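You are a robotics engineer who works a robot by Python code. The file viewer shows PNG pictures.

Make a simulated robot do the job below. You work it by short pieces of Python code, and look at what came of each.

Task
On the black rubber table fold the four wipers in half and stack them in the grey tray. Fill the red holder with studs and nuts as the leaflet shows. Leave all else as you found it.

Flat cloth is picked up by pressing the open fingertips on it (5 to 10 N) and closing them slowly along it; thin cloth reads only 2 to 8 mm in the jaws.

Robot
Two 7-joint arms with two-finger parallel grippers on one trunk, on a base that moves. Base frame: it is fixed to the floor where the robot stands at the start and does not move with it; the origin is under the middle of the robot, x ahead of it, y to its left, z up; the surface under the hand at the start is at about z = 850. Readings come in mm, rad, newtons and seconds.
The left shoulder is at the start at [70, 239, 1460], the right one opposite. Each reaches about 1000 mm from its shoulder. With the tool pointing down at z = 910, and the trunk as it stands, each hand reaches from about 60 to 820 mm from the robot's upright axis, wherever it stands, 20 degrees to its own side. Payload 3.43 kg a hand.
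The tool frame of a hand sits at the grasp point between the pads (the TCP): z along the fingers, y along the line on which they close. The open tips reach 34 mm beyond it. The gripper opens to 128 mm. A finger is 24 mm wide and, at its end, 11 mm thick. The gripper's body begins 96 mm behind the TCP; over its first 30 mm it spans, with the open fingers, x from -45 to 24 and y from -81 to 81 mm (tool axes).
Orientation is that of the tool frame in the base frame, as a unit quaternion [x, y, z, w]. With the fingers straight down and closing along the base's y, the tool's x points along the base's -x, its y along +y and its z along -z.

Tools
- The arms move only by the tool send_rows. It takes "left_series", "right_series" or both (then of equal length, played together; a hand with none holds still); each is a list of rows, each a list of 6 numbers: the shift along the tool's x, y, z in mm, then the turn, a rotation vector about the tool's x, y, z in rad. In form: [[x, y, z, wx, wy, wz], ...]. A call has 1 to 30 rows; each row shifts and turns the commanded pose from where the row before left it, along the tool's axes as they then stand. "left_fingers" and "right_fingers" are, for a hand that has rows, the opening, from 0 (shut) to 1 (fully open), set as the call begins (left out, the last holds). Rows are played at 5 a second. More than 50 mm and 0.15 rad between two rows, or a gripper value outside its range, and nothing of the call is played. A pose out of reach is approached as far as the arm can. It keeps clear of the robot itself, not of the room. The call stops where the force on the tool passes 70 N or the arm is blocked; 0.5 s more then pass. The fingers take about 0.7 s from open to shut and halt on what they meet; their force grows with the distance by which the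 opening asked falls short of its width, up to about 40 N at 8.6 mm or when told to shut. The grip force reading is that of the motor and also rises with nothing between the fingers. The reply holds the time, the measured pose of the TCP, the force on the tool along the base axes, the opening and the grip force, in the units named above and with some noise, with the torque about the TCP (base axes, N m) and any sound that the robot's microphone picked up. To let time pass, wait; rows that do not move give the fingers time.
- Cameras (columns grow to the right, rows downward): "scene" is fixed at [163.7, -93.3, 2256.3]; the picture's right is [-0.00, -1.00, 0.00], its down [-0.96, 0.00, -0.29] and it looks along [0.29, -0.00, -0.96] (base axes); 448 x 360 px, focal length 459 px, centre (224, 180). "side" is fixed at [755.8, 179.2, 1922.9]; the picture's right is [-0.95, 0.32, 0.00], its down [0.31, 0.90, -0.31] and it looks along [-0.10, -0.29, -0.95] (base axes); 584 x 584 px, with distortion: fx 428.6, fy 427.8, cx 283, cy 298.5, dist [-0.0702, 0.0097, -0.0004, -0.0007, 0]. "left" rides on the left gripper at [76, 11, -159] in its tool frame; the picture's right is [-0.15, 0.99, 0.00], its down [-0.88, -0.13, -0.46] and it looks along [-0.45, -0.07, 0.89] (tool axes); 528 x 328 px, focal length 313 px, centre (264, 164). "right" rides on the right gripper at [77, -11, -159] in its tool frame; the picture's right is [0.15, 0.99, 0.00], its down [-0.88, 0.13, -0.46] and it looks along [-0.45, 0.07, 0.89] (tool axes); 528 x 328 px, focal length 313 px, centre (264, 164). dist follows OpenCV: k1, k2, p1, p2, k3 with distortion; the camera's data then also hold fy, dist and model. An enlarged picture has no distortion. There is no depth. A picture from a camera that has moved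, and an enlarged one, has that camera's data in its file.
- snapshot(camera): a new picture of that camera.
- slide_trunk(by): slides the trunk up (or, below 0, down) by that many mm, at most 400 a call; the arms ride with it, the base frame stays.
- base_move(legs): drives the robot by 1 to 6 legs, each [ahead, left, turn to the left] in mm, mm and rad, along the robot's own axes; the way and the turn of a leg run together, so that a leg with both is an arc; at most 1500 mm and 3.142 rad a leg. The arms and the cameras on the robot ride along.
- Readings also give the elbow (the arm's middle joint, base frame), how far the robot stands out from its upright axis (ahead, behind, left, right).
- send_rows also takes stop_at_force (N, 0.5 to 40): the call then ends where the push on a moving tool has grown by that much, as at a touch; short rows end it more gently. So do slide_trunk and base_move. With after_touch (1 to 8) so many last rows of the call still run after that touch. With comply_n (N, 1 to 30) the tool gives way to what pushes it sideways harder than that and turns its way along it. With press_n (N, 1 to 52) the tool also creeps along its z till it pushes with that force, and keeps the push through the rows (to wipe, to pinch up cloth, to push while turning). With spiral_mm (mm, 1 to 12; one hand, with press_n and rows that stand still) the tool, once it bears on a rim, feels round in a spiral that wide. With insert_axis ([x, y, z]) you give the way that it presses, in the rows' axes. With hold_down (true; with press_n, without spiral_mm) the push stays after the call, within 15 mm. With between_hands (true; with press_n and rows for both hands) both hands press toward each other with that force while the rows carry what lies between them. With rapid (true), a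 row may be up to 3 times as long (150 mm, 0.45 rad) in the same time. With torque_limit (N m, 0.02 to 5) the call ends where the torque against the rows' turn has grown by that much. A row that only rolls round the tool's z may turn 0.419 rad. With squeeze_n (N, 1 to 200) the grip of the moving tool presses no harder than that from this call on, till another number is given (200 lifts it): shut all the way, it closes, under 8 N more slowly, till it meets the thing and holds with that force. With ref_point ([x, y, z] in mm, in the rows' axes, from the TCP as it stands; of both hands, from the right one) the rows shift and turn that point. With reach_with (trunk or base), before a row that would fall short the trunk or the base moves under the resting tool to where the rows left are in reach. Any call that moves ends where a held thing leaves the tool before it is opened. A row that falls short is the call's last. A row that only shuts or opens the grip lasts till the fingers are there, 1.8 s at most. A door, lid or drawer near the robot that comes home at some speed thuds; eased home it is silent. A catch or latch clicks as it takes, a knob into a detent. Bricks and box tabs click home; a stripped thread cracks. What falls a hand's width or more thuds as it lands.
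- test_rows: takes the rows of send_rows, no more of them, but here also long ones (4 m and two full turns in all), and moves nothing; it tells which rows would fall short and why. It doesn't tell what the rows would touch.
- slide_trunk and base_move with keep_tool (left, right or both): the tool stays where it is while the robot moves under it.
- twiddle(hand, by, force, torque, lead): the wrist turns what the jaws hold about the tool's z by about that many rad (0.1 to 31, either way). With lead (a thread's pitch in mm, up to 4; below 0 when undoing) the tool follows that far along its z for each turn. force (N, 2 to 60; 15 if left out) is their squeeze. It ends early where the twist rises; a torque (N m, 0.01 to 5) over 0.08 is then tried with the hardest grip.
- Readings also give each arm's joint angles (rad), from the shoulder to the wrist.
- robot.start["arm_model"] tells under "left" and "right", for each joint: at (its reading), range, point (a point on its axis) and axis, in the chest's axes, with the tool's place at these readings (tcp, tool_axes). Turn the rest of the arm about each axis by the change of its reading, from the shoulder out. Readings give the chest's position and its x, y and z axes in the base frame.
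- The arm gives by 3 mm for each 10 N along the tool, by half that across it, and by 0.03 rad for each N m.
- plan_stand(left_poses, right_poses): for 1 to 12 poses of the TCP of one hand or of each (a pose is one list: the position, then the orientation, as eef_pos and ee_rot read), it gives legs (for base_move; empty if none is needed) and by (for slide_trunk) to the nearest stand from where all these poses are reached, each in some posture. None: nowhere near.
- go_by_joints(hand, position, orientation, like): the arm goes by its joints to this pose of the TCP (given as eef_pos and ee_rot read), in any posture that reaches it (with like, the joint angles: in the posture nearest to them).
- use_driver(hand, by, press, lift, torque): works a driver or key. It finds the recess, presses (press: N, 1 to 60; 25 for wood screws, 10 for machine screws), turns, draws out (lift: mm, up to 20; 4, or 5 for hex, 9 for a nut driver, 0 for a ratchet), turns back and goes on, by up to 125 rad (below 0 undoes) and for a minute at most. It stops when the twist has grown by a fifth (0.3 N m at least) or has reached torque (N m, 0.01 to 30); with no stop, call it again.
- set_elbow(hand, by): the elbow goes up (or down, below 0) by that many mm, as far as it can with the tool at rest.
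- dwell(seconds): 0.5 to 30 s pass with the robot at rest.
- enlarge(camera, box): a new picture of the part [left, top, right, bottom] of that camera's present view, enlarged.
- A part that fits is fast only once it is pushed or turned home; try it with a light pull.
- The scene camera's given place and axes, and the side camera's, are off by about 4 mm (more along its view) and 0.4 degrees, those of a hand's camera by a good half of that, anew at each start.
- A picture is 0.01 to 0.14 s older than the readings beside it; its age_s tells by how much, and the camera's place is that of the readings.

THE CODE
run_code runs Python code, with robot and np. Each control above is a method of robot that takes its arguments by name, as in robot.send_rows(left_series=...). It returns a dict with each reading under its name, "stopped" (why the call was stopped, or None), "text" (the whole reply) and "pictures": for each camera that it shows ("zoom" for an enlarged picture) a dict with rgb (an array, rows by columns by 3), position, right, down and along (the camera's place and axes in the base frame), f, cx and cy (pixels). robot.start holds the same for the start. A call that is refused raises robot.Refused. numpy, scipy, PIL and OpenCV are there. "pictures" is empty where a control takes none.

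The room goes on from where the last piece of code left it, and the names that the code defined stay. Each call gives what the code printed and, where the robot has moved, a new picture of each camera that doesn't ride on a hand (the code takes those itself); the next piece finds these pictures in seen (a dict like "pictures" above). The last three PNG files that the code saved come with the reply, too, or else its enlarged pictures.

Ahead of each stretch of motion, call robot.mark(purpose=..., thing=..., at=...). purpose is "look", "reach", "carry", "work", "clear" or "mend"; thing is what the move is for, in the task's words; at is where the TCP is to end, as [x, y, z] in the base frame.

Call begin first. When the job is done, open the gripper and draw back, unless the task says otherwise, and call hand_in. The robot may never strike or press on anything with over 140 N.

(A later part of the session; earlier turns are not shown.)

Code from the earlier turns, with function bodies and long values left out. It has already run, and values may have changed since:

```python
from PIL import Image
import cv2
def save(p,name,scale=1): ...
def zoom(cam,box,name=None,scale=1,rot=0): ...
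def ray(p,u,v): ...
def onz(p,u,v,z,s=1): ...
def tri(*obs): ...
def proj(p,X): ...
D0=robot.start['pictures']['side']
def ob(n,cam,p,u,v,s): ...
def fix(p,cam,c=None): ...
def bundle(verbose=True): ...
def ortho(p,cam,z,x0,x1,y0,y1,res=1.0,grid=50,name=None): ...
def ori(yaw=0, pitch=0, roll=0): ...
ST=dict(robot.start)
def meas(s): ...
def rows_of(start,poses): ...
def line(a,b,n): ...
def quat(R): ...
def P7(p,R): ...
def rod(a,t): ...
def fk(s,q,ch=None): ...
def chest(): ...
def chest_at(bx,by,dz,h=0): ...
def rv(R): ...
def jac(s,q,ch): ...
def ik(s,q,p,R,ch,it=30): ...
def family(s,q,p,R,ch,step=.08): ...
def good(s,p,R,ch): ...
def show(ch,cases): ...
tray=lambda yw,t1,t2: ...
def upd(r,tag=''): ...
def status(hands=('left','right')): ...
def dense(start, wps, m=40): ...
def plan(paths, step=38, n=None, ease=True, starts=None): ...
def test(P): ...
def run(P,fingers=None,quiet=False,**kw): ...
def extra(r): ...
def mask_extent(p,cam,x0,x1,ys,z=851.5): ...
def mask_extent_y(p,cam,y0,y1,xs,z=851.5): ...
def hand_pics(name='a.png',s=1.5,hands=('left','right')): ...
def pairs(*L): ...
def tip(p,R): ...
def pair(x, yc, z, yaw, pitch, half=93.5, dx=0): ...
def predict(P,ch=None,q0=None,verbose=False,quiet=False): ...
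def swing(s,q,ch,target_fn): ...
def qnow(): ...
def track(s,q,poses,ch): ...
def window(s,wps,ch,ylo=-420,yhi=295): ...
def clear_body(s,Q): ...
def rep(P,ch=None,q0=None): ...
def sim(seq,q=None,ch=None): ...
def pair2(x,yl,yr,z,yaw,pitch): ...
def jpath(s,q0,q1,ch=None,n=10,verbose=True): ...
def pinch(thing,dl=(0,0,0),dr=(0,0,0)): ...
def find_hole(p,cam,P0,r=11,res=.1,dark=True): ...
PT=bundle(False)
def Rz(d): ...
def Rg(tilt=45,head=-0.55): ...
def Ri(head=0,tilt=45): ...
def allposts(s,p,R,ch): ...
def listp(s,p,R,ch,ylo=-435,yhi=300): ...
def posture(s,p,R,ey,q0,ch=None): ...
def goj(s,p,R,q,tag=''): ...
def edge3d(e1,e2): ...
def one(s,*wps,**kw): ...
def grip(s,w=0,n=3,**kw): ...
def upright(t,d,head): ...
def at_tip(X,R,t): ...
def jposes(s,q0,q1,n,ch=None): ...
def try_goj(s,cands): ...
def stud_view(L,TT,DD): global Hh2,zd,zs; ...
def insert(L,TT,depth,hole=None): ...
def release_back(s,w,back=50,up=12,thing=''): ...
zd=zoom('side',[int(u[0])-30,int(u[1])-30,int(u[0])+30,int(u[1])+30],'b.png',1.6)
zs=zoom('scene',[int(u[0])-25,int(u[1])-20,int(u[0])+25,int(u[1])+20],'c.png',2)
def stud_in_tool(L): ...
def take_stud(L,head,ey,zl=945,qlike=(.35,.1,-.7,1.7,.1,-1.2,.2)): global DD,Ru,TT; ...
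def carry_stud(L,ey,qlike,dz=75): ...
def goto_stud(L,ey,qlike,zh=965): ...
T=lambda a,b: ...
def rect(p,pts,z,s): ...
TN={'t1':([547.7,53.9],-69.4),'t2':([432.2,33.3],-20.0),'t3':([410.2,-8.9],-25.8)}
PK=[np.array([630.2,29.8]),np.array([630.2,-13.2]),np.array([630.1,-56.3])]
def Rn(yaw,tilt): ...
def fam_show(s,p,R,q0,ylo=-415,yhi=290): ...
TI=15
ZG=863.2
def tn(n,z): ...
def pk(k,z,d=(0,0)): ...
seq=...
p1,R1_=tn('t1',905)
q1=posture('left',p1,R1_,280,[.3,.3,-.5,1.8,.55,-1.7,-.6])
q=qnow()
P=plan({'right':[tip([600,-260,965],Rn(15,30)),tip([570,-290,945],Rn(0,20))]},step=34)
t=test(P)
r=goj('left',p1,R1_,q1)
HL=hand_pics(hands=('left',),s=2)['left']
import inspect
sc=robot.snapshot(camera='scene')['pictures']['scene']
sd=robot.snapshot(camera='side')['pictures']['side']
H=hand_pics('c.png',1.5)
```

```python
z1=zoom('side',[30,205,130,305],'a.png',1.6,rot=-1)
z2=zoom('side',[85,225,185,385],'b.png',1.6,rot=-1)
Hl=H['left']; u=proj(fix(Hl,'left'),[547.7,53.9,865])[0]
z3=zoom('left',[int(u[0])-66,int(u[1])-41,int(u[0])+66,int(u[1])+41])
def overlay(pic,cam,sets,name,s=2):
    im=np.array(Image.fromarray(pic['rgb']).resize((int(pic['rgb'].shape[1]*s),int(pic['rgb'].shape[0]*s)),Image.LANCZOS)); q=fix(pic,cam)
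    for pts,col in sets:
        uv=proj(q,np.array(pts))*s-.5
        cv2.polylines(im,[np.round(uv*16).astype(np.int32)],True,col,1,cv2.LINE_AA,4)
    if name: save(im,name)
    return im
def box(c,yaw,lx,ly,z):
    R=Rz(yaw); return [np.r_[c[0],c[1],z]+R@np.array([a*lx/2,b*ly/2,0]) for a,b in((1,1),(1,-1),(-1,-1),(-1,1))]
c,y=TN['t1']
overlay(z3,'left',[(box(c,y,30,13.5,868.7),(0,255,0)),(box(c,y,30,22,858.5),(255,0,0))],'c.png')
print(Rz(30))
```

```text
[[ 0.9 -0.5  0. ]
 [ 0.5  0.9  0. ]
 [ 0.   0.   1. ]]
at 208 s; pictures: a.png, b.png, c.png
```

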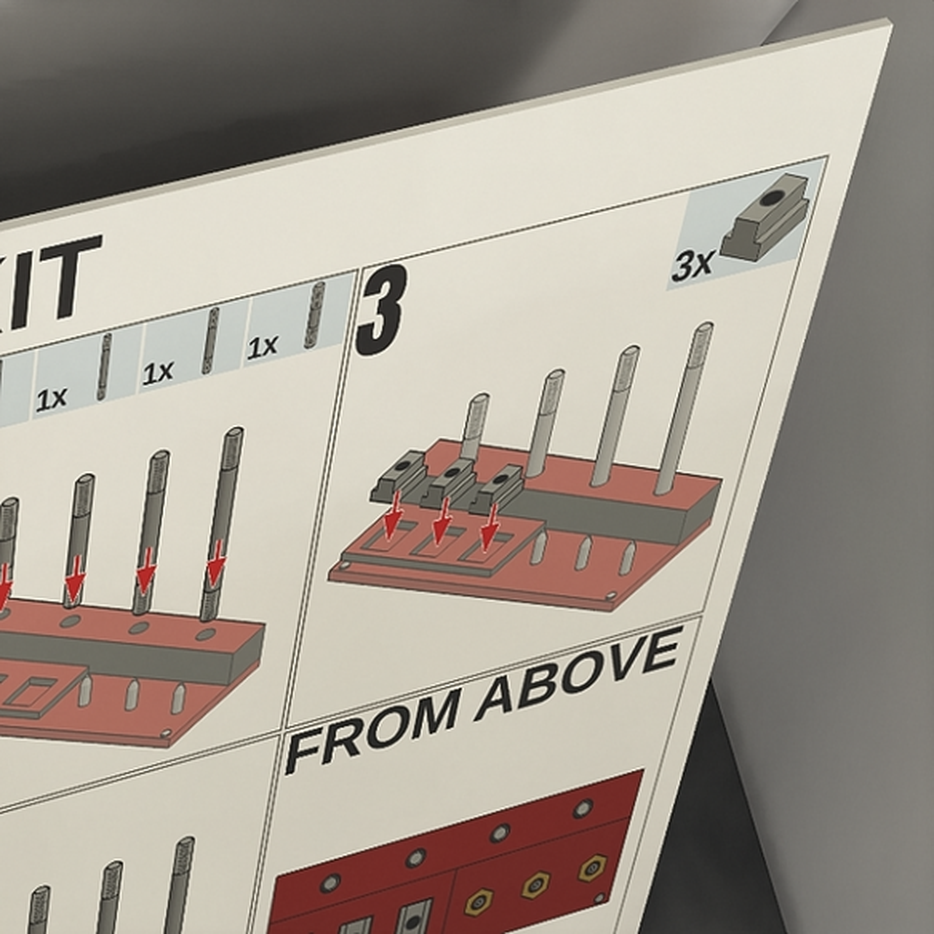

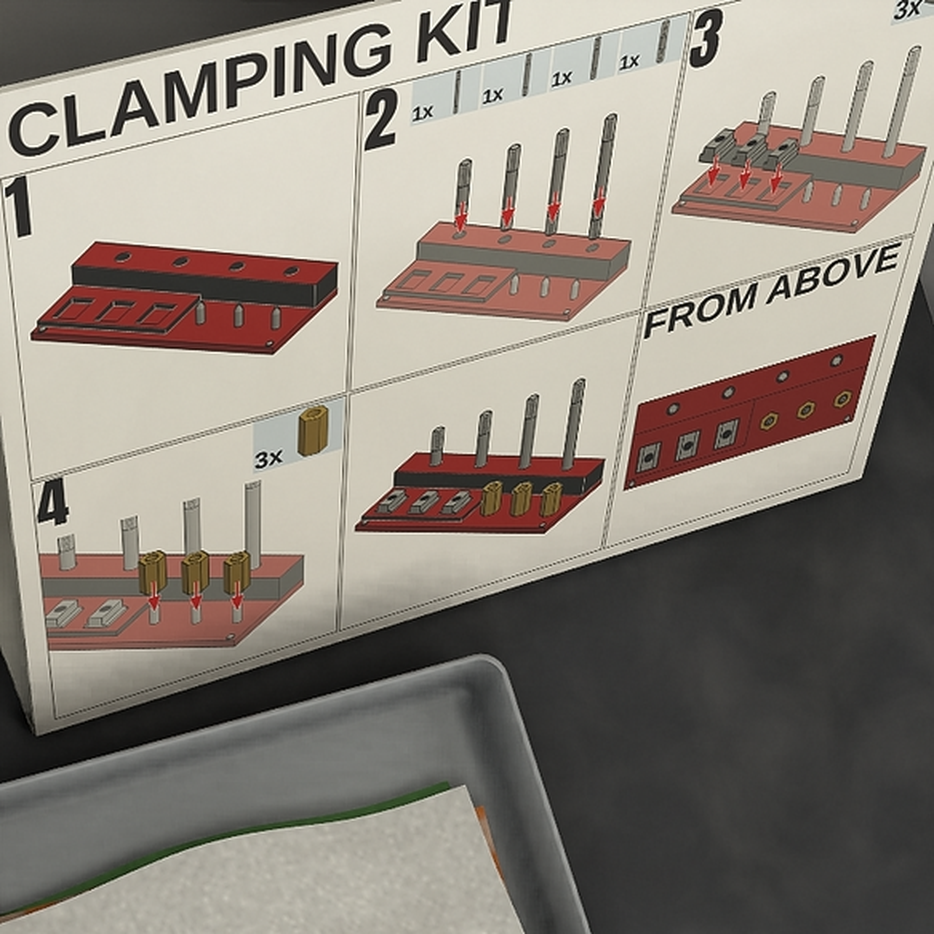

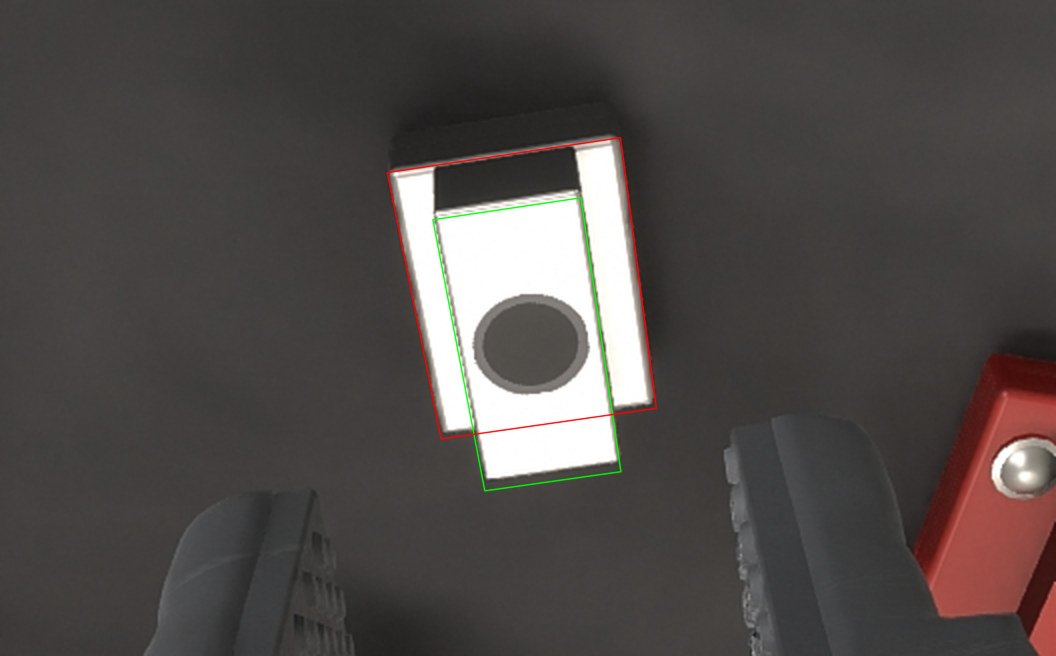

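```python
TN['t1']=([547.5,54.5],-69.4)
P=one('left',tn('t1',ZG),n=4); rep(P)
robot.mark(purpose='reach',thing='first tee nut',at=list(map(float,P['left'][-1][0])))
r=run(P,fingers={'left':26}); extra(r)
r=grip('left',0,3,squeeze_n=30)
p,R=meas('left'); print('tips',p+34*R[:,2])
Hl=robot.snapshot(camera='left')['pictures']['left']
u=proj(fix(Hl,'left'),[547.5,54.5,865])[0]
z3=zoom('left',[int(u[0])-66,int(u[1])-41,int(u[0])+66,int(u[1])+41])
c,y=TN['t1']
overlay(z3,'left',[(box(c,y,30,13.5,868.7),(0,255,0)),(box(c,y,30,22,858.5),(255,0,0))],'c.png');
```

```text
left elb y 279.0 282.0 z 1068.0 end [ 229.9  279.3 1067.9] q [0.27, 0.31, -0.5, 1.75, 0.57, -1.62, -0.65] body 0.479 {}
left p [544.2  62.6 896.4] F [0.9 0.2 0.2] w 26.3 gf 0.1 elb [228.0, 281.0, 1068.0] q [0.26, 0.32, -0.5, 1.76, 0.57, -1.62, -0.64]
t 209.7 base [24.8, -79.5, 0.003] chest [29.8, -77.2, 1458.2] out [580.0, 300.0, 440.0, 300.0] stopped None
["left joints allow a turn about the tool's z of: [3.665, -2.094]", 'stops so far: 3']
left p [544.4  62.2 896.3] F [-0.5  1.5  1.6] w 12.6 gf 28.1 elb [229.0, 281.0, 1068.0] q [0.26, 0.32, -0.5, 1.76, 0.57, -1.62, -0.64]
t 211.5 base [24.8, -79.5, 0.003] chest [29.4, -77.1, 1458.3] out [580.0, 300.0, 440.0, 300.0] stopped None
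["left joints allow a turn about the tool's z of: [3.665, -2.094]", 'stops so far: 3']
tips [547.4  53.9 863.5]
at 212 s; pictures: scene, side, c.png
```

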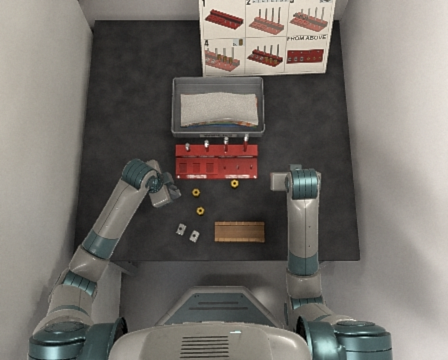

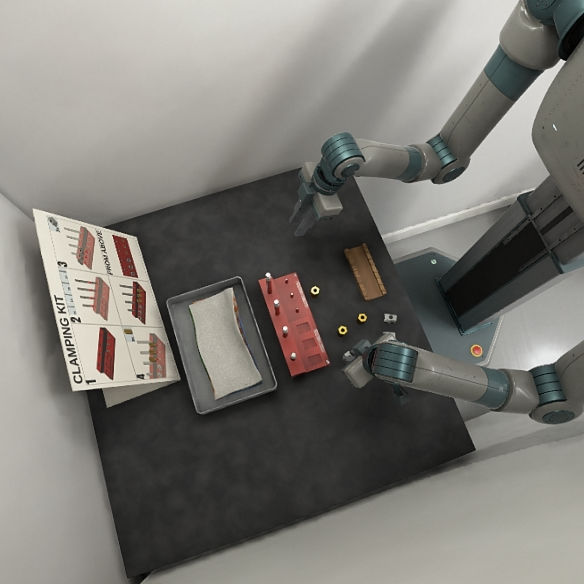

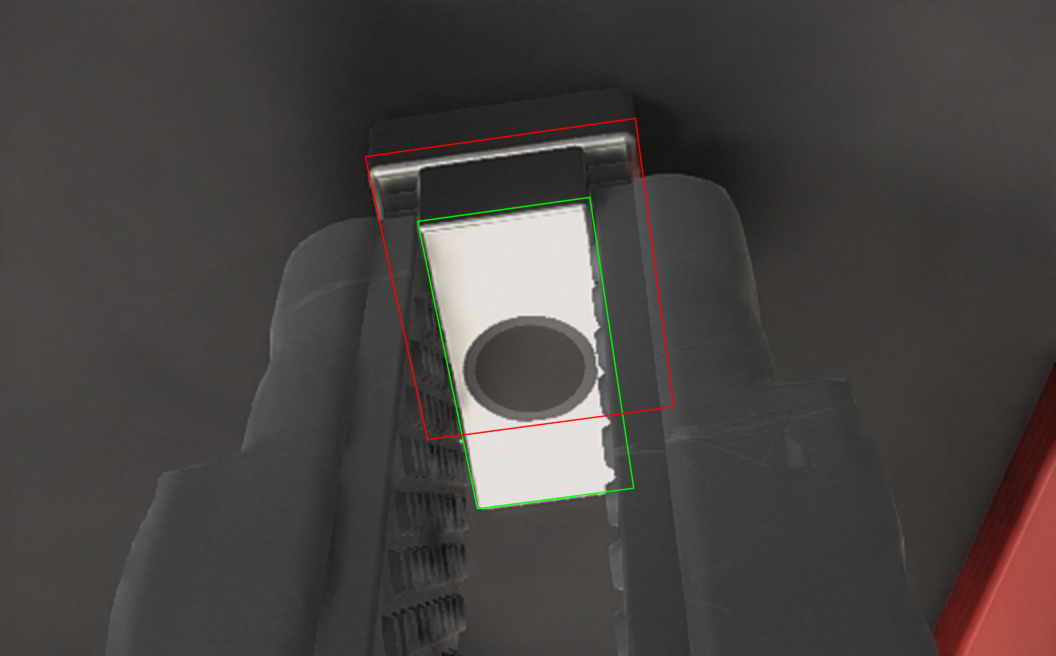

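```python
p,R=meas('left')
mid=tip([590,42,905],Rn(-35,TI))
P=one('left',tn('t1',893),mid,pk(0,900),pk(0,882),step=25); rep(P); print(len(P['left'])); test(P)
robot.mark(purpose='carry',thing='first tee nut',at=list(map(float,P['left'][-1][0])))
r=run(P); extra(r)
def pocket_view(k,d=(0,0),dyaw=0):
    global zh,zd,zs
    p,R=meas('left'); t=p+34*R[:,2]; X=np.r_[PK[k],864.5]; yaw=np.degrees(np.arctan2(-R[0,1],R[1,1]))
    Hl=robot.snapshot(camera='left')['pictures']['left']
    u=proj(fix(Hl,'left'),X+[0,0,5])[0]; zh=zoom('left',[int(u[0])-66,int(u[1])-41,int(u[0])+66,int(u[1])+41])
    u=proj(fix(D0,'side'),X+[0,0,5])[0]; zd=zoom('side',[int(u[0])-20,int(u[1])-20,int(u[0])+20,int(u[1])+20])
    c=t[:2]+d; dz=t[2]-863.5
    sets=[(box(PK[k],0,31.8,23.8,864.5),(0,255,255)),(box(c,yaw+dyaw,30,13.5,868.7+dz),(0,255,0)),(box(c,yaw+dyaw,30,22,858.5+dz),(255,0,255)),(box(c,yaw+dyaw,30,22,850.5+dz),(255,255,0))]
    overlay(zh,'left',sets,'a.png'); overlay(zd,'side',sets,'b.png',1.6); save(zh['rgb'],'c.png',2)
    print('tips',t,'yaw %.2f'%yaw,'off',t[:2]-PK[k])
pocket_view(0)
```

```text
left elb y 138.0 283.0 z 1058.0 end [ 250.8  138.1 1059.9] q [0.3, -0.04, -0.33, 1.61, -0.02, -1.67, 0.32] body 0.133 {'j6': 0.28}
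19
test: every row is in reach
left p [622.2  29.4 914.2] F [ 0.3 -0.2 -0.1] w 12.6 gf 28.1 elb [250.0, 137.0, 1059.0] q [0.3, -0.04, -0.33, 1.63, -0.02, -1.68, 0.32]
t 216.3 base [24.8, -79.5, 0.003] chest [30.1, -78.1, 1458.5] out [620.0, 300.0, 300.0, 300.0] stopped None
["left joints allow a turn about the tool's z of: [4.887, -0.524]", 'stops so far: 3']
tips [630.9  29.5 881.3] yaw -0.10 off [ 0.7 -0.3]
at 216 s; pictures: scene, side, a.png, b.png, c.png
```

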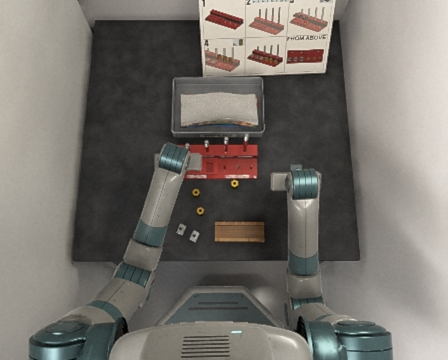

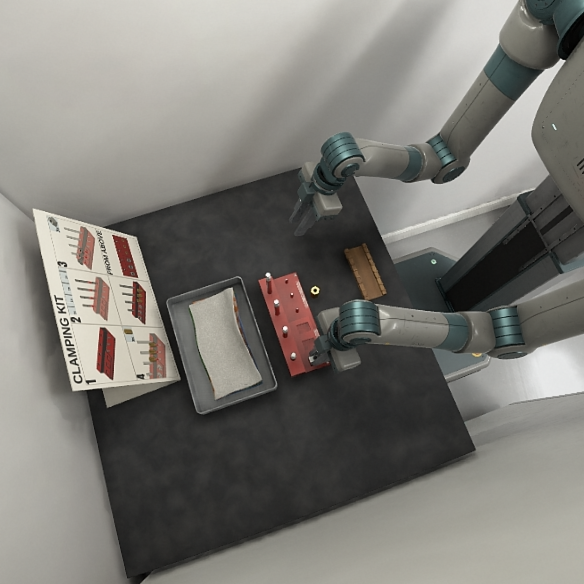

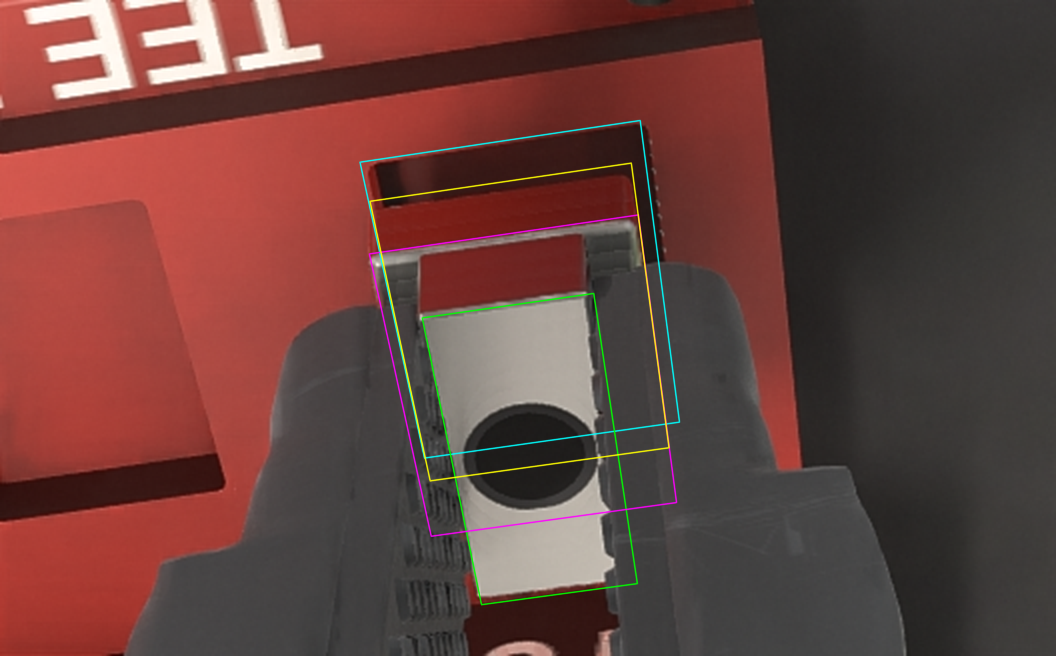

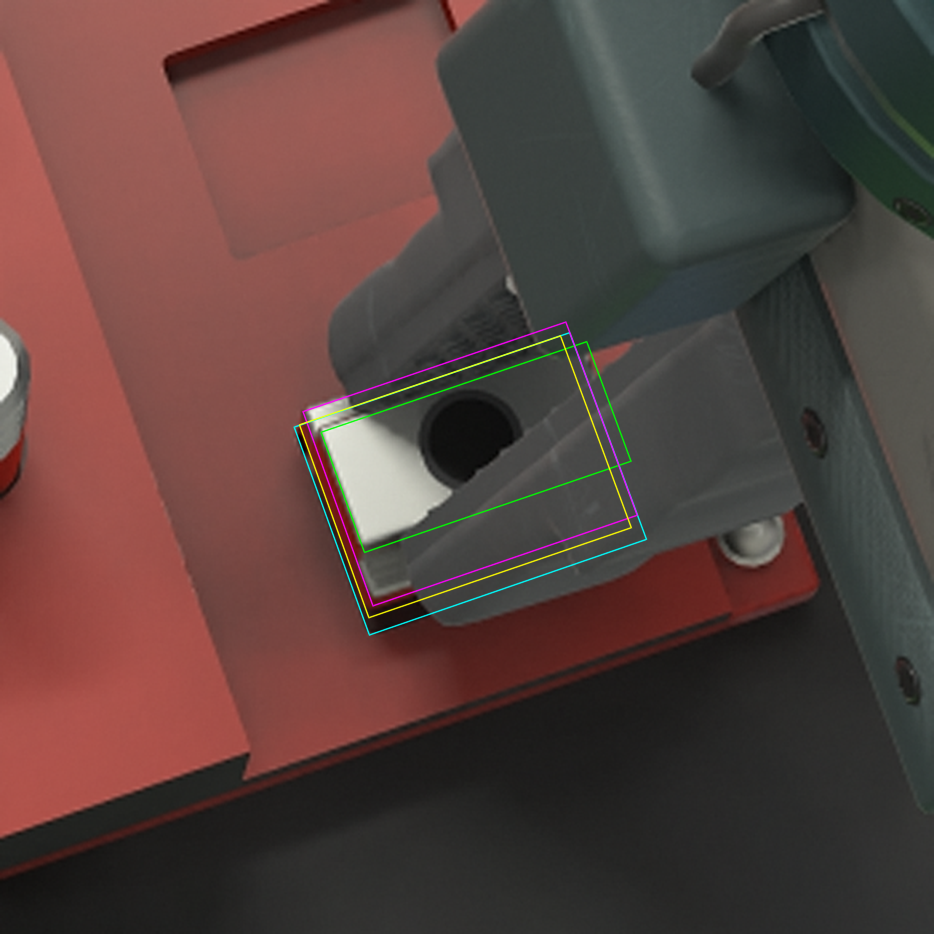

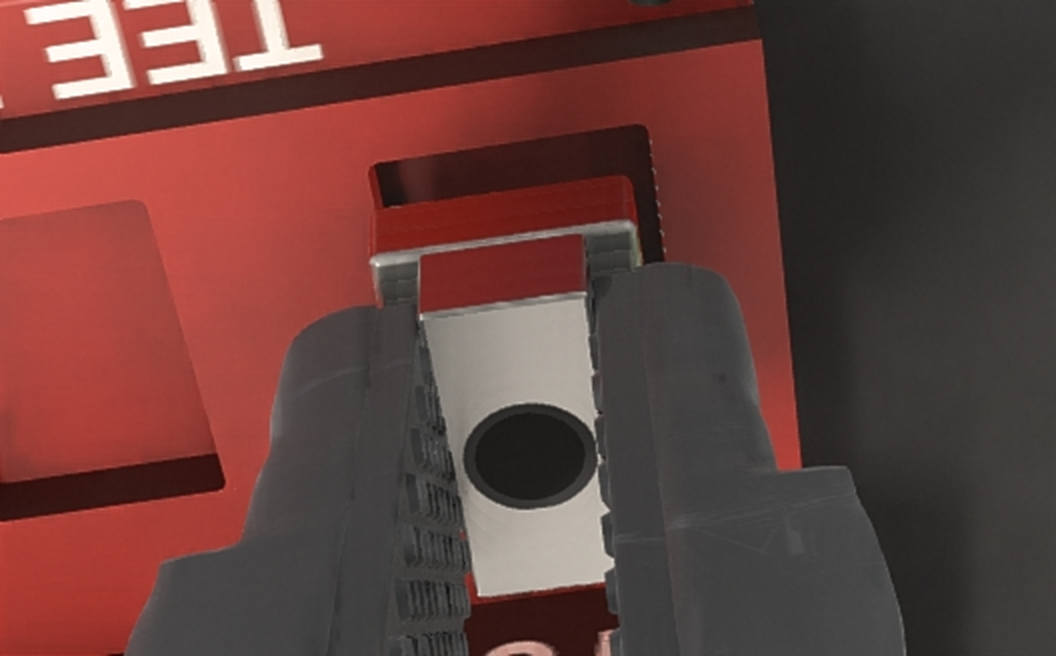

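```python
def lower_to(s,d,zs,force=6,thing='',purpose='carry'):
    p,R=meas(s); t=p+34*R[:,2]
    P={s:[(p+[d[0],d[1],z-t[2]],R) for z in zs]}
    robot.mark(purpose=purpose,thing=thing,at=list(map(float,P[s][-1][0])))
    r=run(P,stop_at_force=force); extra(r); p,R=meas(s); print('tips',p+34*R[:,2]); return r
r=lower_to('left',(-0.6,1.2),[879.5,877,874.5,872.5,871,870,869],6,'first tee nut')
pocket_view(0)
```

```text
left p [621.3  30.7 904.4] F [ 0.3 -0.1  3.8] w 12.6 gf 28.7 elb [246.0, 138.0, 1058.0] q [0.29, -0.03, -0.33, 1.61, -0.02, -1.65, 0.32]
t 217.9 base [24.8, -79.5, 0.003] chest [29.5, -78.0, 1458.6] out [620.0, 300.0, 300.0, 300.0] stopped None
["left joints allow a turn about the tool's z of: [4.887, -0.524]", 'stops so far: 3']
tips [630.1  30.8 871.6]
tips [630.1  30.8 871.6] yaw -0.10 off [-0.1  1. ]
at 218 s; pictures: scene, side, a.png, b.png, c.png
```

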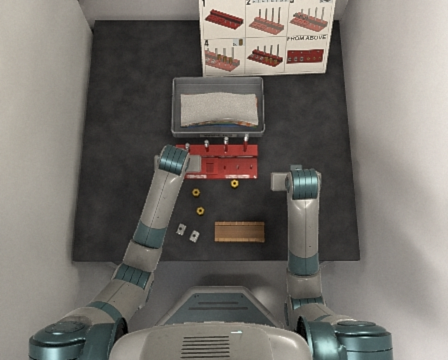

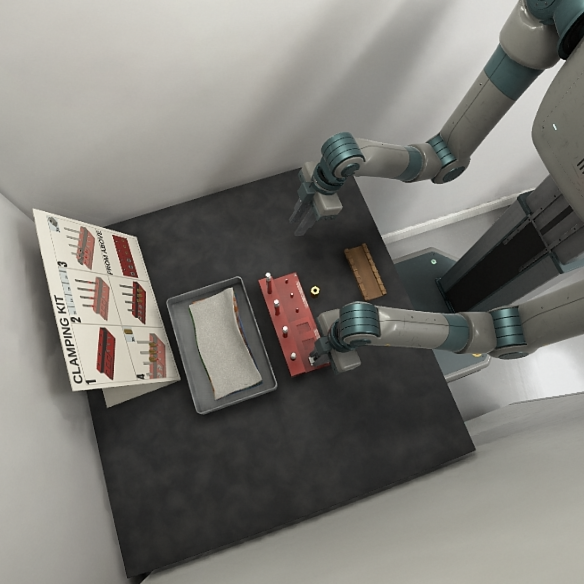

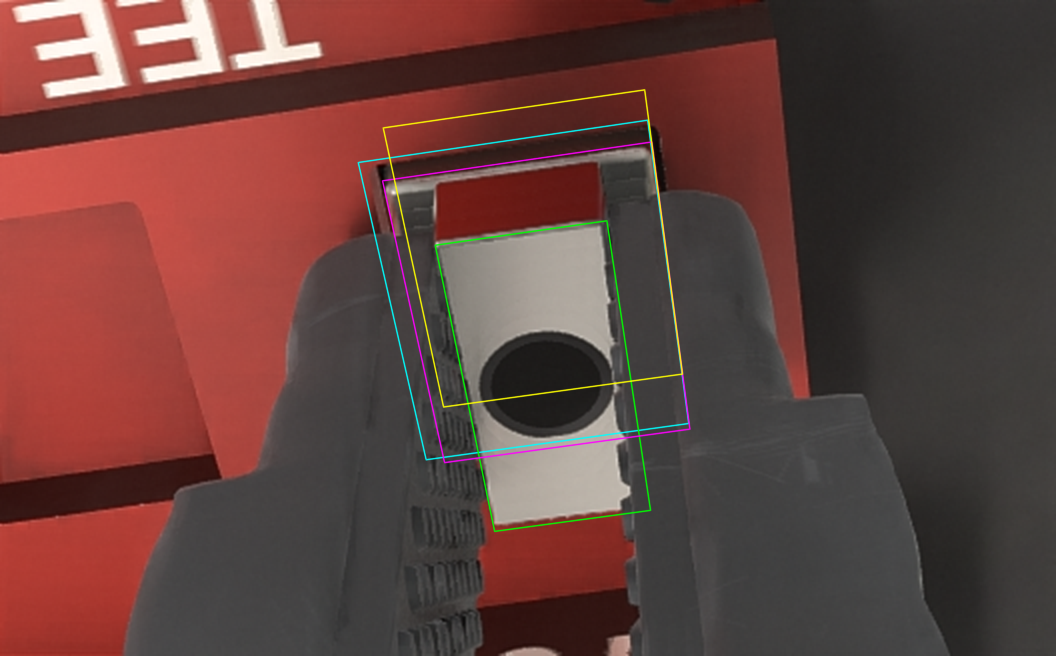

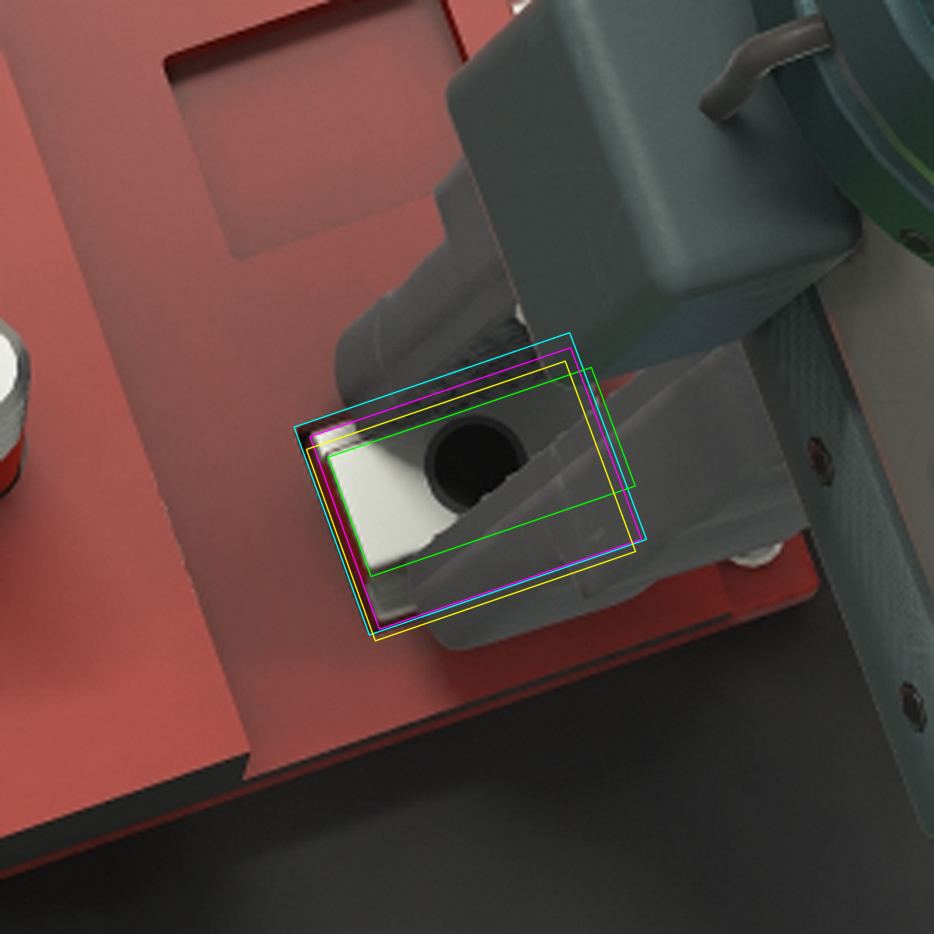

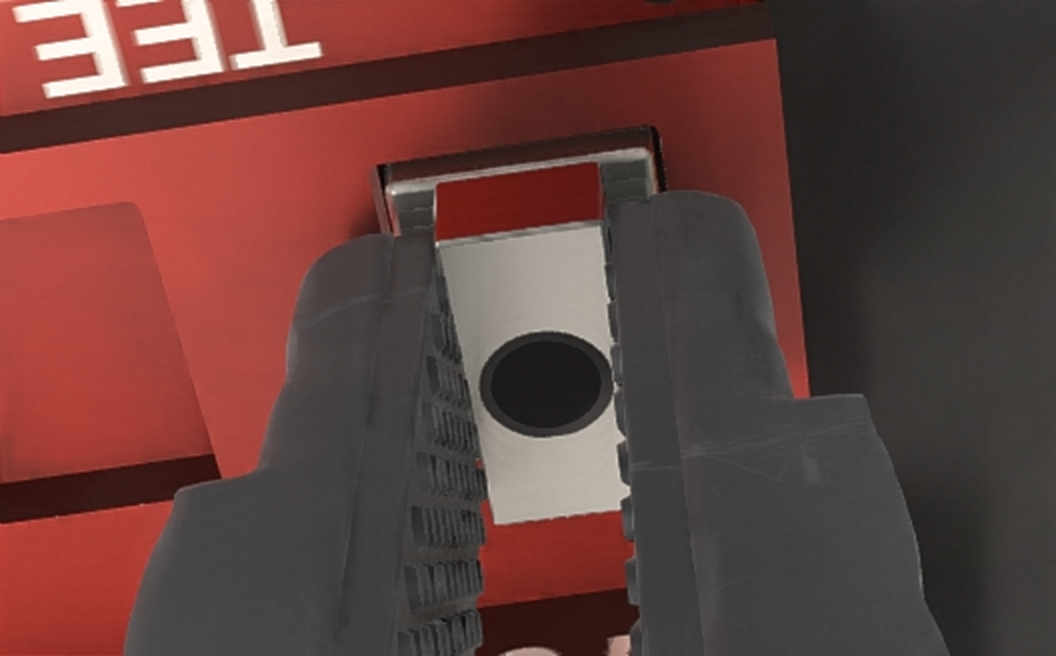

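```python
def tround(q0=None):
    S=[('to t2',{'left':[pk(0,905),tn('t2',912),tn('t2',893)]}),('down',{'left':[tn('t2',ZG)]}),
       ('carry t2',{'left':[tn('t2',915),pk(1,915),pk(1,871.5)]}),
       ('to t3',{'left':[pk(1,908),tn('t3',912),tn('t3',893)]}),('down',{'left':[tn('t3',ZG)]}),
       ('carry t3',{'left':[tn('t3',915),pk(2,915),pk(2,871.5)]})]
    return S
q,ch=sim(tround())
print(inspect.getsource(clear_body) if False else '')
for ey in (200,240,280):
    q3=posture('left',*tn('t3',893),ey,qnow()['left']); print('ey',ey,np.round(q3,2),fk('left',q3,chest())[2][3])
    sim(tround()[4:],q={'left':q3,'right':qnow()['right']})
```

```text
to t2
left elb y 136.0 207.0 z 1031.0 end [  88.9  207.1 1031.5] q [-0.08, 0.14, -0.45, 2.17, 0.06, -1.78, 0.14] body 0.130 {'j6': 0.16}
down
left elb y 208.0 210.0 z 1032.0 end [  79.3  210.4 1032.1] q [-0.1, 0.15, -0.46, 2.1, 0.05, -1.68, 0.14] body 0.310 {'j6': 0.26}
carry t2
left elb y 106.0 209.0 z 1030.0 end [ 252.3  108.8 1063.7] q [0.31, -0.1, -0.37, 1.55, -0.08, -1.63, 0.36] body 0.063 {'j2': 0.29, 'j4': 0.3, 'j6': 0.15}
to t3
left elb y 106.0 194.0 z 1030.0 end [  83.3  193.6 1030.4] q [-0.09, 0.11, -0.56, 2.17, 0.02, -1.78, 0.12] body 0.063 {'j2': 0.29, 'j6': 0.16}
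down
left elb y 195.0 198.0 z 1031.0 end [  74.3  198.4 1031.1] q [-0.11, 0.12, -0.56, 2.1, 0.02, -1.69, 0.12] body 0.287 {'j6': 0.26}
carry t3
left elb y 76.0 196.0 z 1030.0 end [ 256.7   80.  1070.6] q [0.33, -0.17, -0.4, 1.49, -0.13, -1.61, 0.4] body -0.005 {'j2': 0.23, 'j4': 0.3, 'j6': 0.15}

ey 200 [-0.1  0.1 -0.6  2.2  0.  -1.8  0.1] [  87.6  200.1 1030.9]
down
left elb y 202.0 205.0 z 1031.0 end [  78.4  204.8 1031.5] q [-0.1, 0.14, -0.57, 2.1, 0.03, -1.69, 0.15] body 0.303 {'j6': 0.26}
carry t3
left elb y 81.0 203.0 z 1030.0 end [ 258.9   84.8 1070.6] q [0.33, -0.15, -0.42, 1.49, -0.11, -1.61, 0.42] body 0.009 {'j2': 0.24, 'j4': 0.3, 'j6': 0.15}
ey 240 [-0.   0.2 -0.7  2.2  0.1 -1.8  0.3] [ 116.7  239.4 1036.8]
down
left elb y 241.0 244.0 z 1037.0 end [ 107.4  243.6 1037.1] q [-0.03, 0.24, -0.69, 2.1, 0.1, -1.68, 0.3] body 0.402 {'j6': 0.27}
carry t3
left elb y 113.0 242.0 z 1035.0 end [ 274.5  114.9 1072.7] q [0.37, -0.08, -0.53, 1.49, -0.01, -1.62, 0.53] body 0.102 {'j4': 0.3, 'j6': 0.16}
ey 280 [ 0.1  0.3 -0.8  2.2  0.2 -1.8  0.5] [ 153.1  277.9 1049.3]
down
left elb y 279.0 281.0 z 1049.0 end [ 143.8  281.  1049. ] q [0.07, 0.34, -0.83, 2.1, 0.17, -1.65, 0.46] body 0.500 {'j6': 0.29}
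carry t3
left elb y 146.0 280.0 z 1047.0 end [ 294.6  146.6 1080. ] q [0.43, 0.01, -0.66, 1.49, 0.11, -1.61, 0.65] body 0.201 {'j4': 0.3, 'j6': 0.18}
at 218 s; pictures: none, as the robot has not moved
```

```python
P=one('left',pk(0,905,(0,1)),n=2); qa=rep(P)['left']
q2=posture('left',*tn('t2',898),260,qa); print(np.round(q2,2).tolist())
jpath('left',qa,q2)
sim(tround()[1:],q={'left':q2,'right':qnow()['right']});
```

```text
left elb y 136.0 137.0 z 1061.0 end [ 255.8  136.2 1062.4] q [0.32, -0.04, -0.32, 1.66, -0.02, -1.73, 0.32] body 0.131 {'j6': 0.28}
[0.01, 0.27, -0.6, 2.18, 0.16, -1.77, 0.34]
  tip [629.9  30.9 904.9] elb [ 255.8  136.2 1062.4] hand y -50.0 112.0 zmin 1024.0 body 0.13 j6 -1.73
  tip [615.4  34.7 903.1] elb [ 243.3  148.7 1056.8] hand y -47.0 116.0 zmin 1021.0 body 0.16 j6 -1.73
  tip [599.8  37.5 901.5] elb [ 230.6  161.2 1052. ] hand y -44.0 120.0 zmin 1019.0 body 0.19 j6 -1.74
  tip [583.   39.3 900.1] elb [ 217.6  173.7 1048. ] hand y -43.0 123.0 zmin 1017.0 body 0.22 j6 -1.74
  tip [565.   40.2 898.8] elb [ 204.3  186.2 1044.7] hand y -41.0 125.0 zmin 1015.0 body 0.26 j6 -1.75
  tip [545.8  40.4 897.7] elb [ 190.9  198.7 1042.2] hand y -41.0 127.0 zmin 1014.0 body 0.29 j6 -1.75
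  tip [525.4  39.8 896.9] elb [ 177.4  211.2 1040.5] hand y -40.0 128.0 zmin 1013.0 body 0.32 j6 -1.76
  tip [503.8  38.8 896.4] elb [ 163.9  223.6 1039.6] hand y -40.0 128.0 zmin 1013.0 body 0.35 j6 -1.76
  tip [481.   37.3 896.4] elb [ 150.3  236.  1039.5] hand y -40.0 129.0 zmin 1014.0 body 0.38 j6 -1.76
  tip [457.1  35.4 896.8] elb [ 136.7  248.4 1040.1] hand y -40.0 129.0 zmin 1015.0 body 0.41 j6 -1.77
  tip [432.1  33.4 897.9] elb [ 123.2  260.7 1041.6] hand y -39.0 129.0 zmin 1017.0 body 0.44 j6 -1.77
down
left elb y 262.0 264.0 z 1042.0 end [ 111.5  263.7 1041.7] q [-0.02, 0.28, -0.61, 2.1, 0.14, -1.66, 0.34] body 0.447 {'j6': 0.27}
carry t2
left elb y 149.0 263.0 z 1040.0 end [ 270.9  149.9 1068.2] q [0.36, 0.01, -0.51, 1.55, 0.05, -1.63, 0.51] body 0.179 {'j4': 0.3, 'j6': 0.17}
to t3
left elb y 149.0 244.0 z 1036.0 end [ 120.5  244.3 1037.9] q [0.01, 0.24, -0.7, 2.17, 0.12, -1.77, 0.32] body 0.180 {'j6': 0.17}
down
left elb y 246.0 248.0 z 1038.0 end [ 111.3  248.2 1038.2] q [-0.02, 0.25, -0.71, 2.1, 0.11, -1.67, 0.31] body 0.414 {'j6': 0.27}
carry t3
left elb y 117.0 247.0 z 1036.0 end [ 276.7  118.6 1073.2] q [0.38, -0.07, -0.55, 1.49, 0.01, -1.62, 0.54] body 0.113 {'j4': 0.3, 'j6': 0.16}
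at 218 s; pictures: none, as the robot has not moved
```

```python
def let_go(s,w,pose,thing,n=2):
    p,R=meas(s); P=one(s,pose,n=n); P={s:[(p+[0,0,.8],R)]*2+P[s]}
    robot.mark(purpose='clear',thing=thing,at=list(map(float,pose[0])))
    r=run(P,fingers={s:w}); extra(r); return r
let_go('left',26,pk(0,907,(0,1)),'first tee nut')
p,R=tn('t2',898); robot.mark(purpose='reach',thing='second tee nut',at=list(map(float,p)))
goj('left',p,R,q2)
def tn_view(n):
    global z3
    c,y=TN[n]; Hl=robot.snapshot(camera='left')['pictures']['left']
    u=proj(fix(Hl,'left'),[*c,865])[0]; z3=zoom('left',[int(u[0])-66,int(u[1])-41,int(u[0])+66,int(u[1])+41])
    overlay(z3,'left',[(box(c,y,30,13.5,868.7),(0,255,0)),(box(c,y,30,22,858.5),(255,0,0))],'a.png'); save(Hl['rgb'],'b.png',1.5)
    p,R=meas('left'); print('tips',p+34*R[:,2])
tn_view('t2')
u=proj(fix(D0,'side'),[630,-13,865])[0]; zoom('side',[int(u[0])-35,int(u[1])-35,int(u[0])+35,int(u[1])+35],'c.png',1.4);
```

```text
left p [620.9  31.4 937.1] F [ 0.5  0.  -0.2] w 25.8 gf 0.1 elb [253.0, 137.0, 1060.0] q [0.3, -0.04, -0.32, 1.69, -0.02, -1.74, 0.31]
t 219.5 base [24.8, -79.5, 0.003] chest [30.0, -78.1, 1458.5] out [620.0, 300.0, 300.0, 300.0] stopped None
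["left joints allow a turn about the tool's z of: [4.887, -0.349]", 'stops so far: 3']
left p [424.3  36.3 930.5] F [0.8 0.1 0.2] w 25.8 gf 0.0 elb [120.0, 259.0, 1041.0] q [-0.0, 0.27, -0.59, 2.19, 0.15, -1.78, 0.34]
t 221.4 base [24.8, -79.5, 0.003] chest [29.3, -77.7, 1458.8] out [560.0, 300.0, 410.0, 300.0] stopped None
['stops so far: 3']
tips [432.5  33.3 897.6]
at 221 s; pictures: scene, side, a.png, b.png, c.png
```

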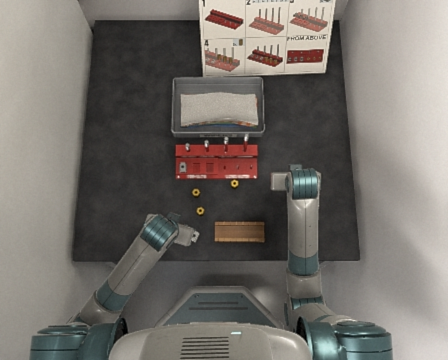

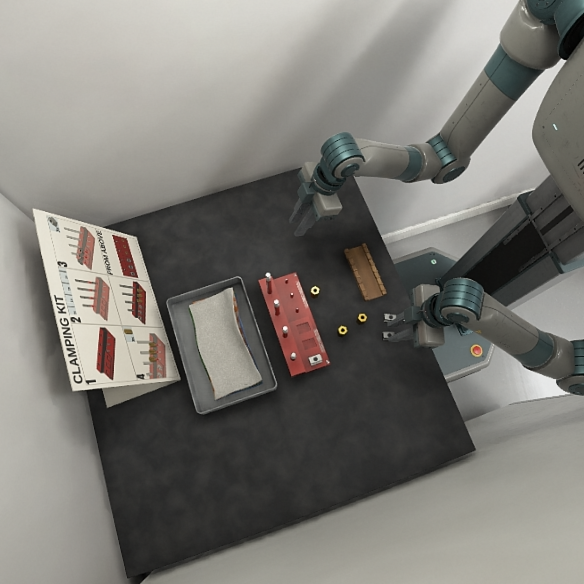

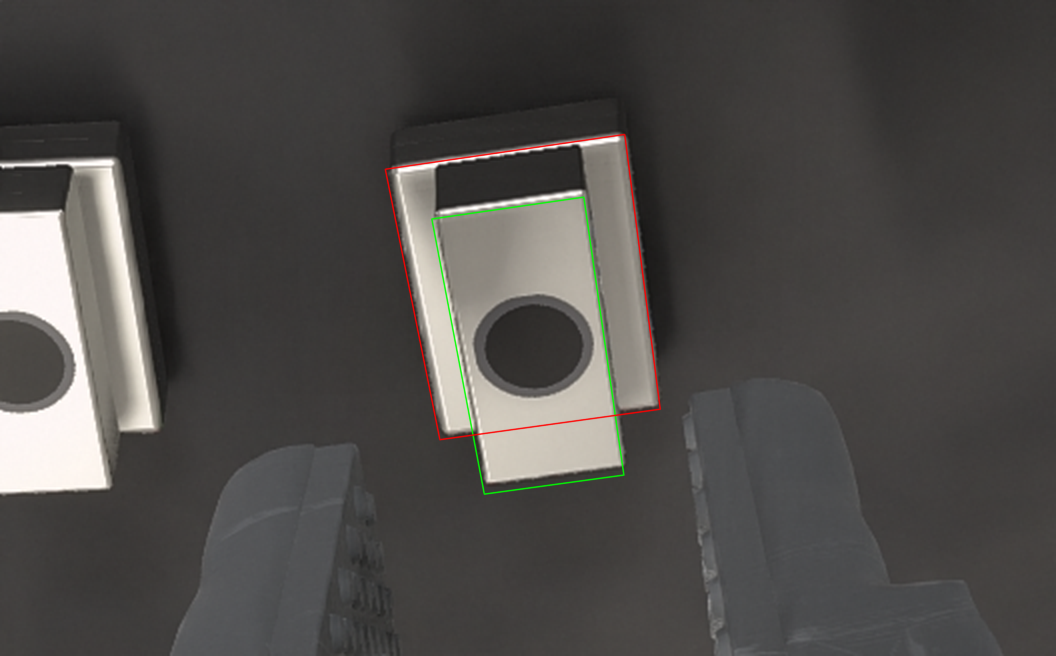

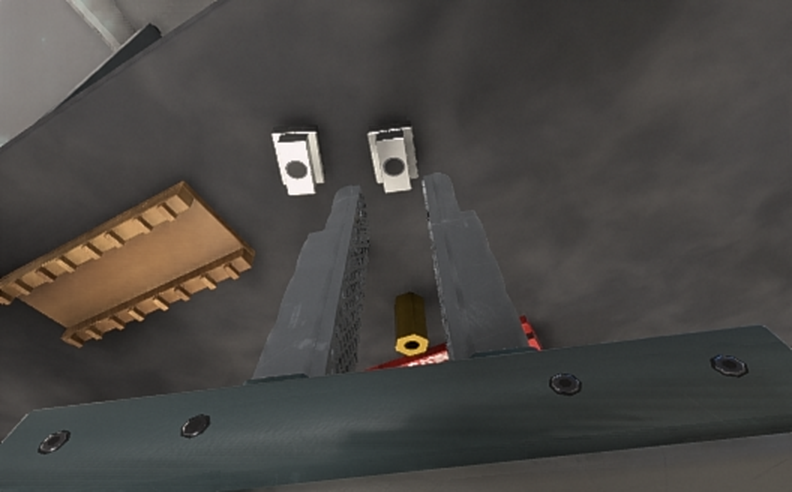

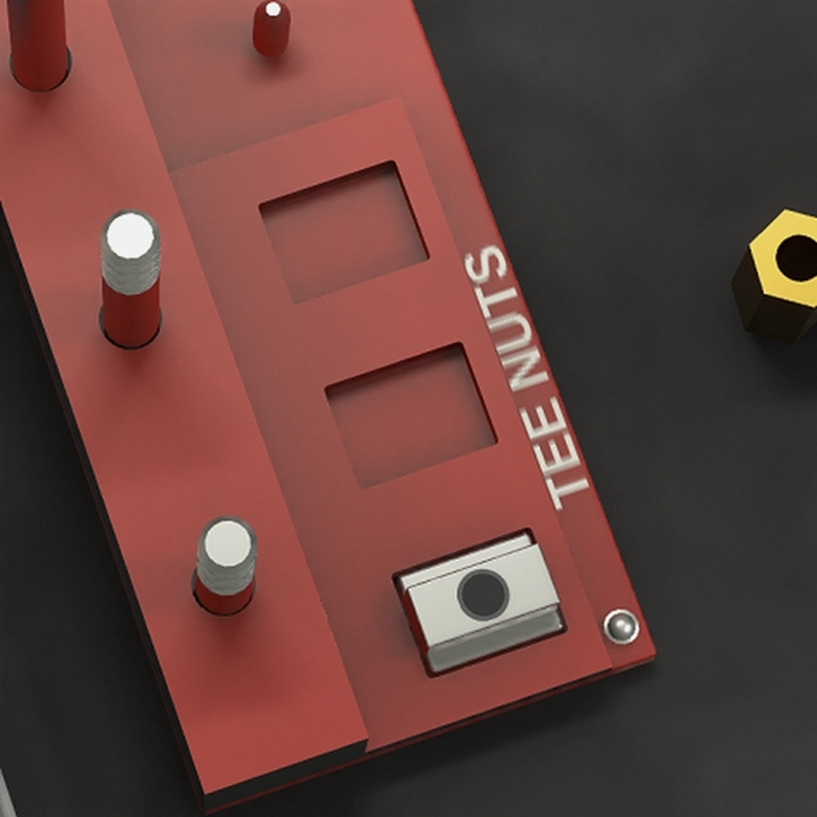

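```python
TN['t2']=([431.9,33.4],-20.0)
P=one('left',tn('t2',ZG),n=3); rep(P)
robot.mark(purpose='reach',thing='second tee nut',at=list(map(float,P['left'][-1][0])))
r=run(P); r=grip('left',0,3,squeeze_n=30)
p,R=meas('left'); print('tips',p+34*R[:,2])
w=ST['left_opening'] if 'left_opening' in ST else None
print([k for k in ST if 'left' in k])
```

```text
left elb y 260.0 262.0 z 1041.0 end [ 109.9  262.  1041.3] q [-0.02, 0.28, -0.6, 2.1, 0.14, -1.67, 0.33] body 0.441 {'j6': 0.27}
left p [423.5  37.2 896.9] F [0.8 0.1 0. ] w 25.8 gf 0.1 elb [109.0, 264.0, 1042.0] q [-0.03, 0.28, -0.6, 2.11, 0.14, -1.67, 0.33]
t 222.6 base [24.8, -79.5, 0.003] chest [28.9, -77.5, 1458.8] out [560.0, 300.0, 420.0, 300.0] stopped None
left p [423.2  36.8 896.8] F [0.8 0.2 0.1] w 12.6 gf 27.5 elb [108.0, 263.0, 1042.0] q [-0.03, 0.28, -0.6, 2.11, 0.14, -1.67, 0.33]
t 223.8 base [24.8, -79.5, 0.003] chest [29.0, -77.5, 1458.7] out [560.0, 300.0, 420.0, 300.0] stopped None
["left joints allow a turn about the tool's z of: [5.061, -1.396]", 'stops so far: 3']
tips [431.5  33.7 864. ]
['left_eef_pos', 'left_ee_rot', 'left_force', 'left_ft_torque', 'left_gripper_width', 'left_finger_force', 'left_joint angles', 'left_elbow', 'trunk travel left (down, up)', "left joints allow a turn about the tool's z of", 'left_mean force', 'the left forearm leant on something, up to 39 N', 'stopped in row 1 (left hand)', 'the left forearm leant on something, up to 10 N', 'left hand out of reach, approached as far as the arm can', 'the left forearm leant on something, up to 8 N', 'stopped in row 13 (left hand)', 'stopped in row 8 (left hand)']
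at 224 s; pictures: scene, side
```

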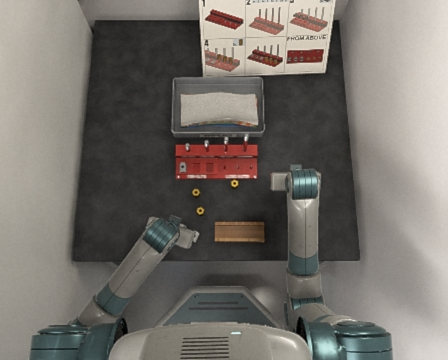

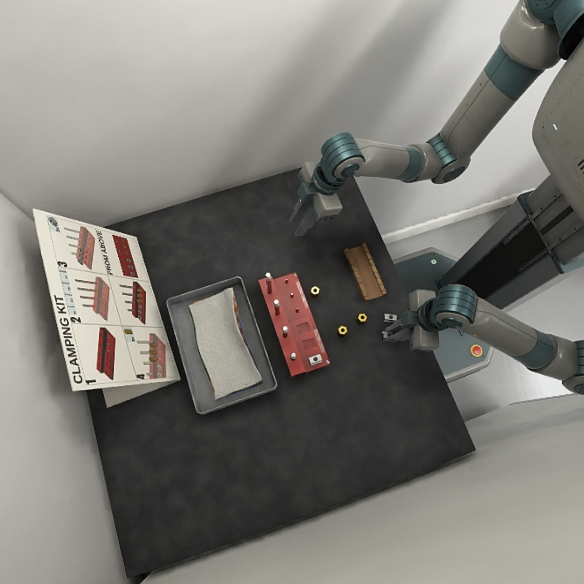

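```python
P=one('left',tn('t2',895),tip([475,22,922],Rn(-15,TI)),tip([590,-5,922],Rn(-3,TI)),pk(1,905,(-.5,.9)),pk(1,883,(-.5,.9)),step=28); rep(P); print(len(P['left'])); test(P)
print([np.round(p+34*R[:,2]).tolist() for p,R in P['left']])
robot.mark(purpose='carry',thing='second tee nut',at=list(map(float,P['left'][-1][0])))
r=run(P); extra(r); pocket_view(1)
```

```text
left elb y 149.0 262.0 z 1040.0 end [ 272.   148.9 1069.1] q [0.36, 0.0, -0.5, 1.57, 0.05, -1.66, 0.5] body 0.176 {'j6': 0.15}
12
test: every row is in reach
[[432.0, 34.0, 875.0], [432.0, 33.0, 893.0], [446.0, 30.0, 912.0], [473.0, 22.0, 922.0], [497.0, 16.0, 922.0], [523.0, 10.0, 922.0], [549.0, 4.0, 922.0], [575.0, -2.0, 922.0], [602.0, -7.0, 921.0], [628.0, -12.0, 909.0], [630.0, -12.0, 894.0], [630.0, -12.0, 883.0]]
left p [621.1 -12.9 915.6] F [ 0.3 -0.2 -0.6] w 12.6 gf 28.1 elb [269.0, 148.0, 1067.0] q [0.35, 0.0, -0.5, 1.6, 0.04, -1.67, 0.5]
t 226.7 base [24.8, -79.5, 0.003] chest [30.3, -78.2, 1458.8] out [620.0, 300.0, 310.0, 300.0] stopped None
["left joints allow a turn about the tool's z of: [4.887, -0.698]", 'stops so far: 3']
tips [630.  -12.8 882.8] yaw -0.10 off [-0.2  0.4]
at 227 s; pictures: scene, side, a.png, b.png, c.png
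```

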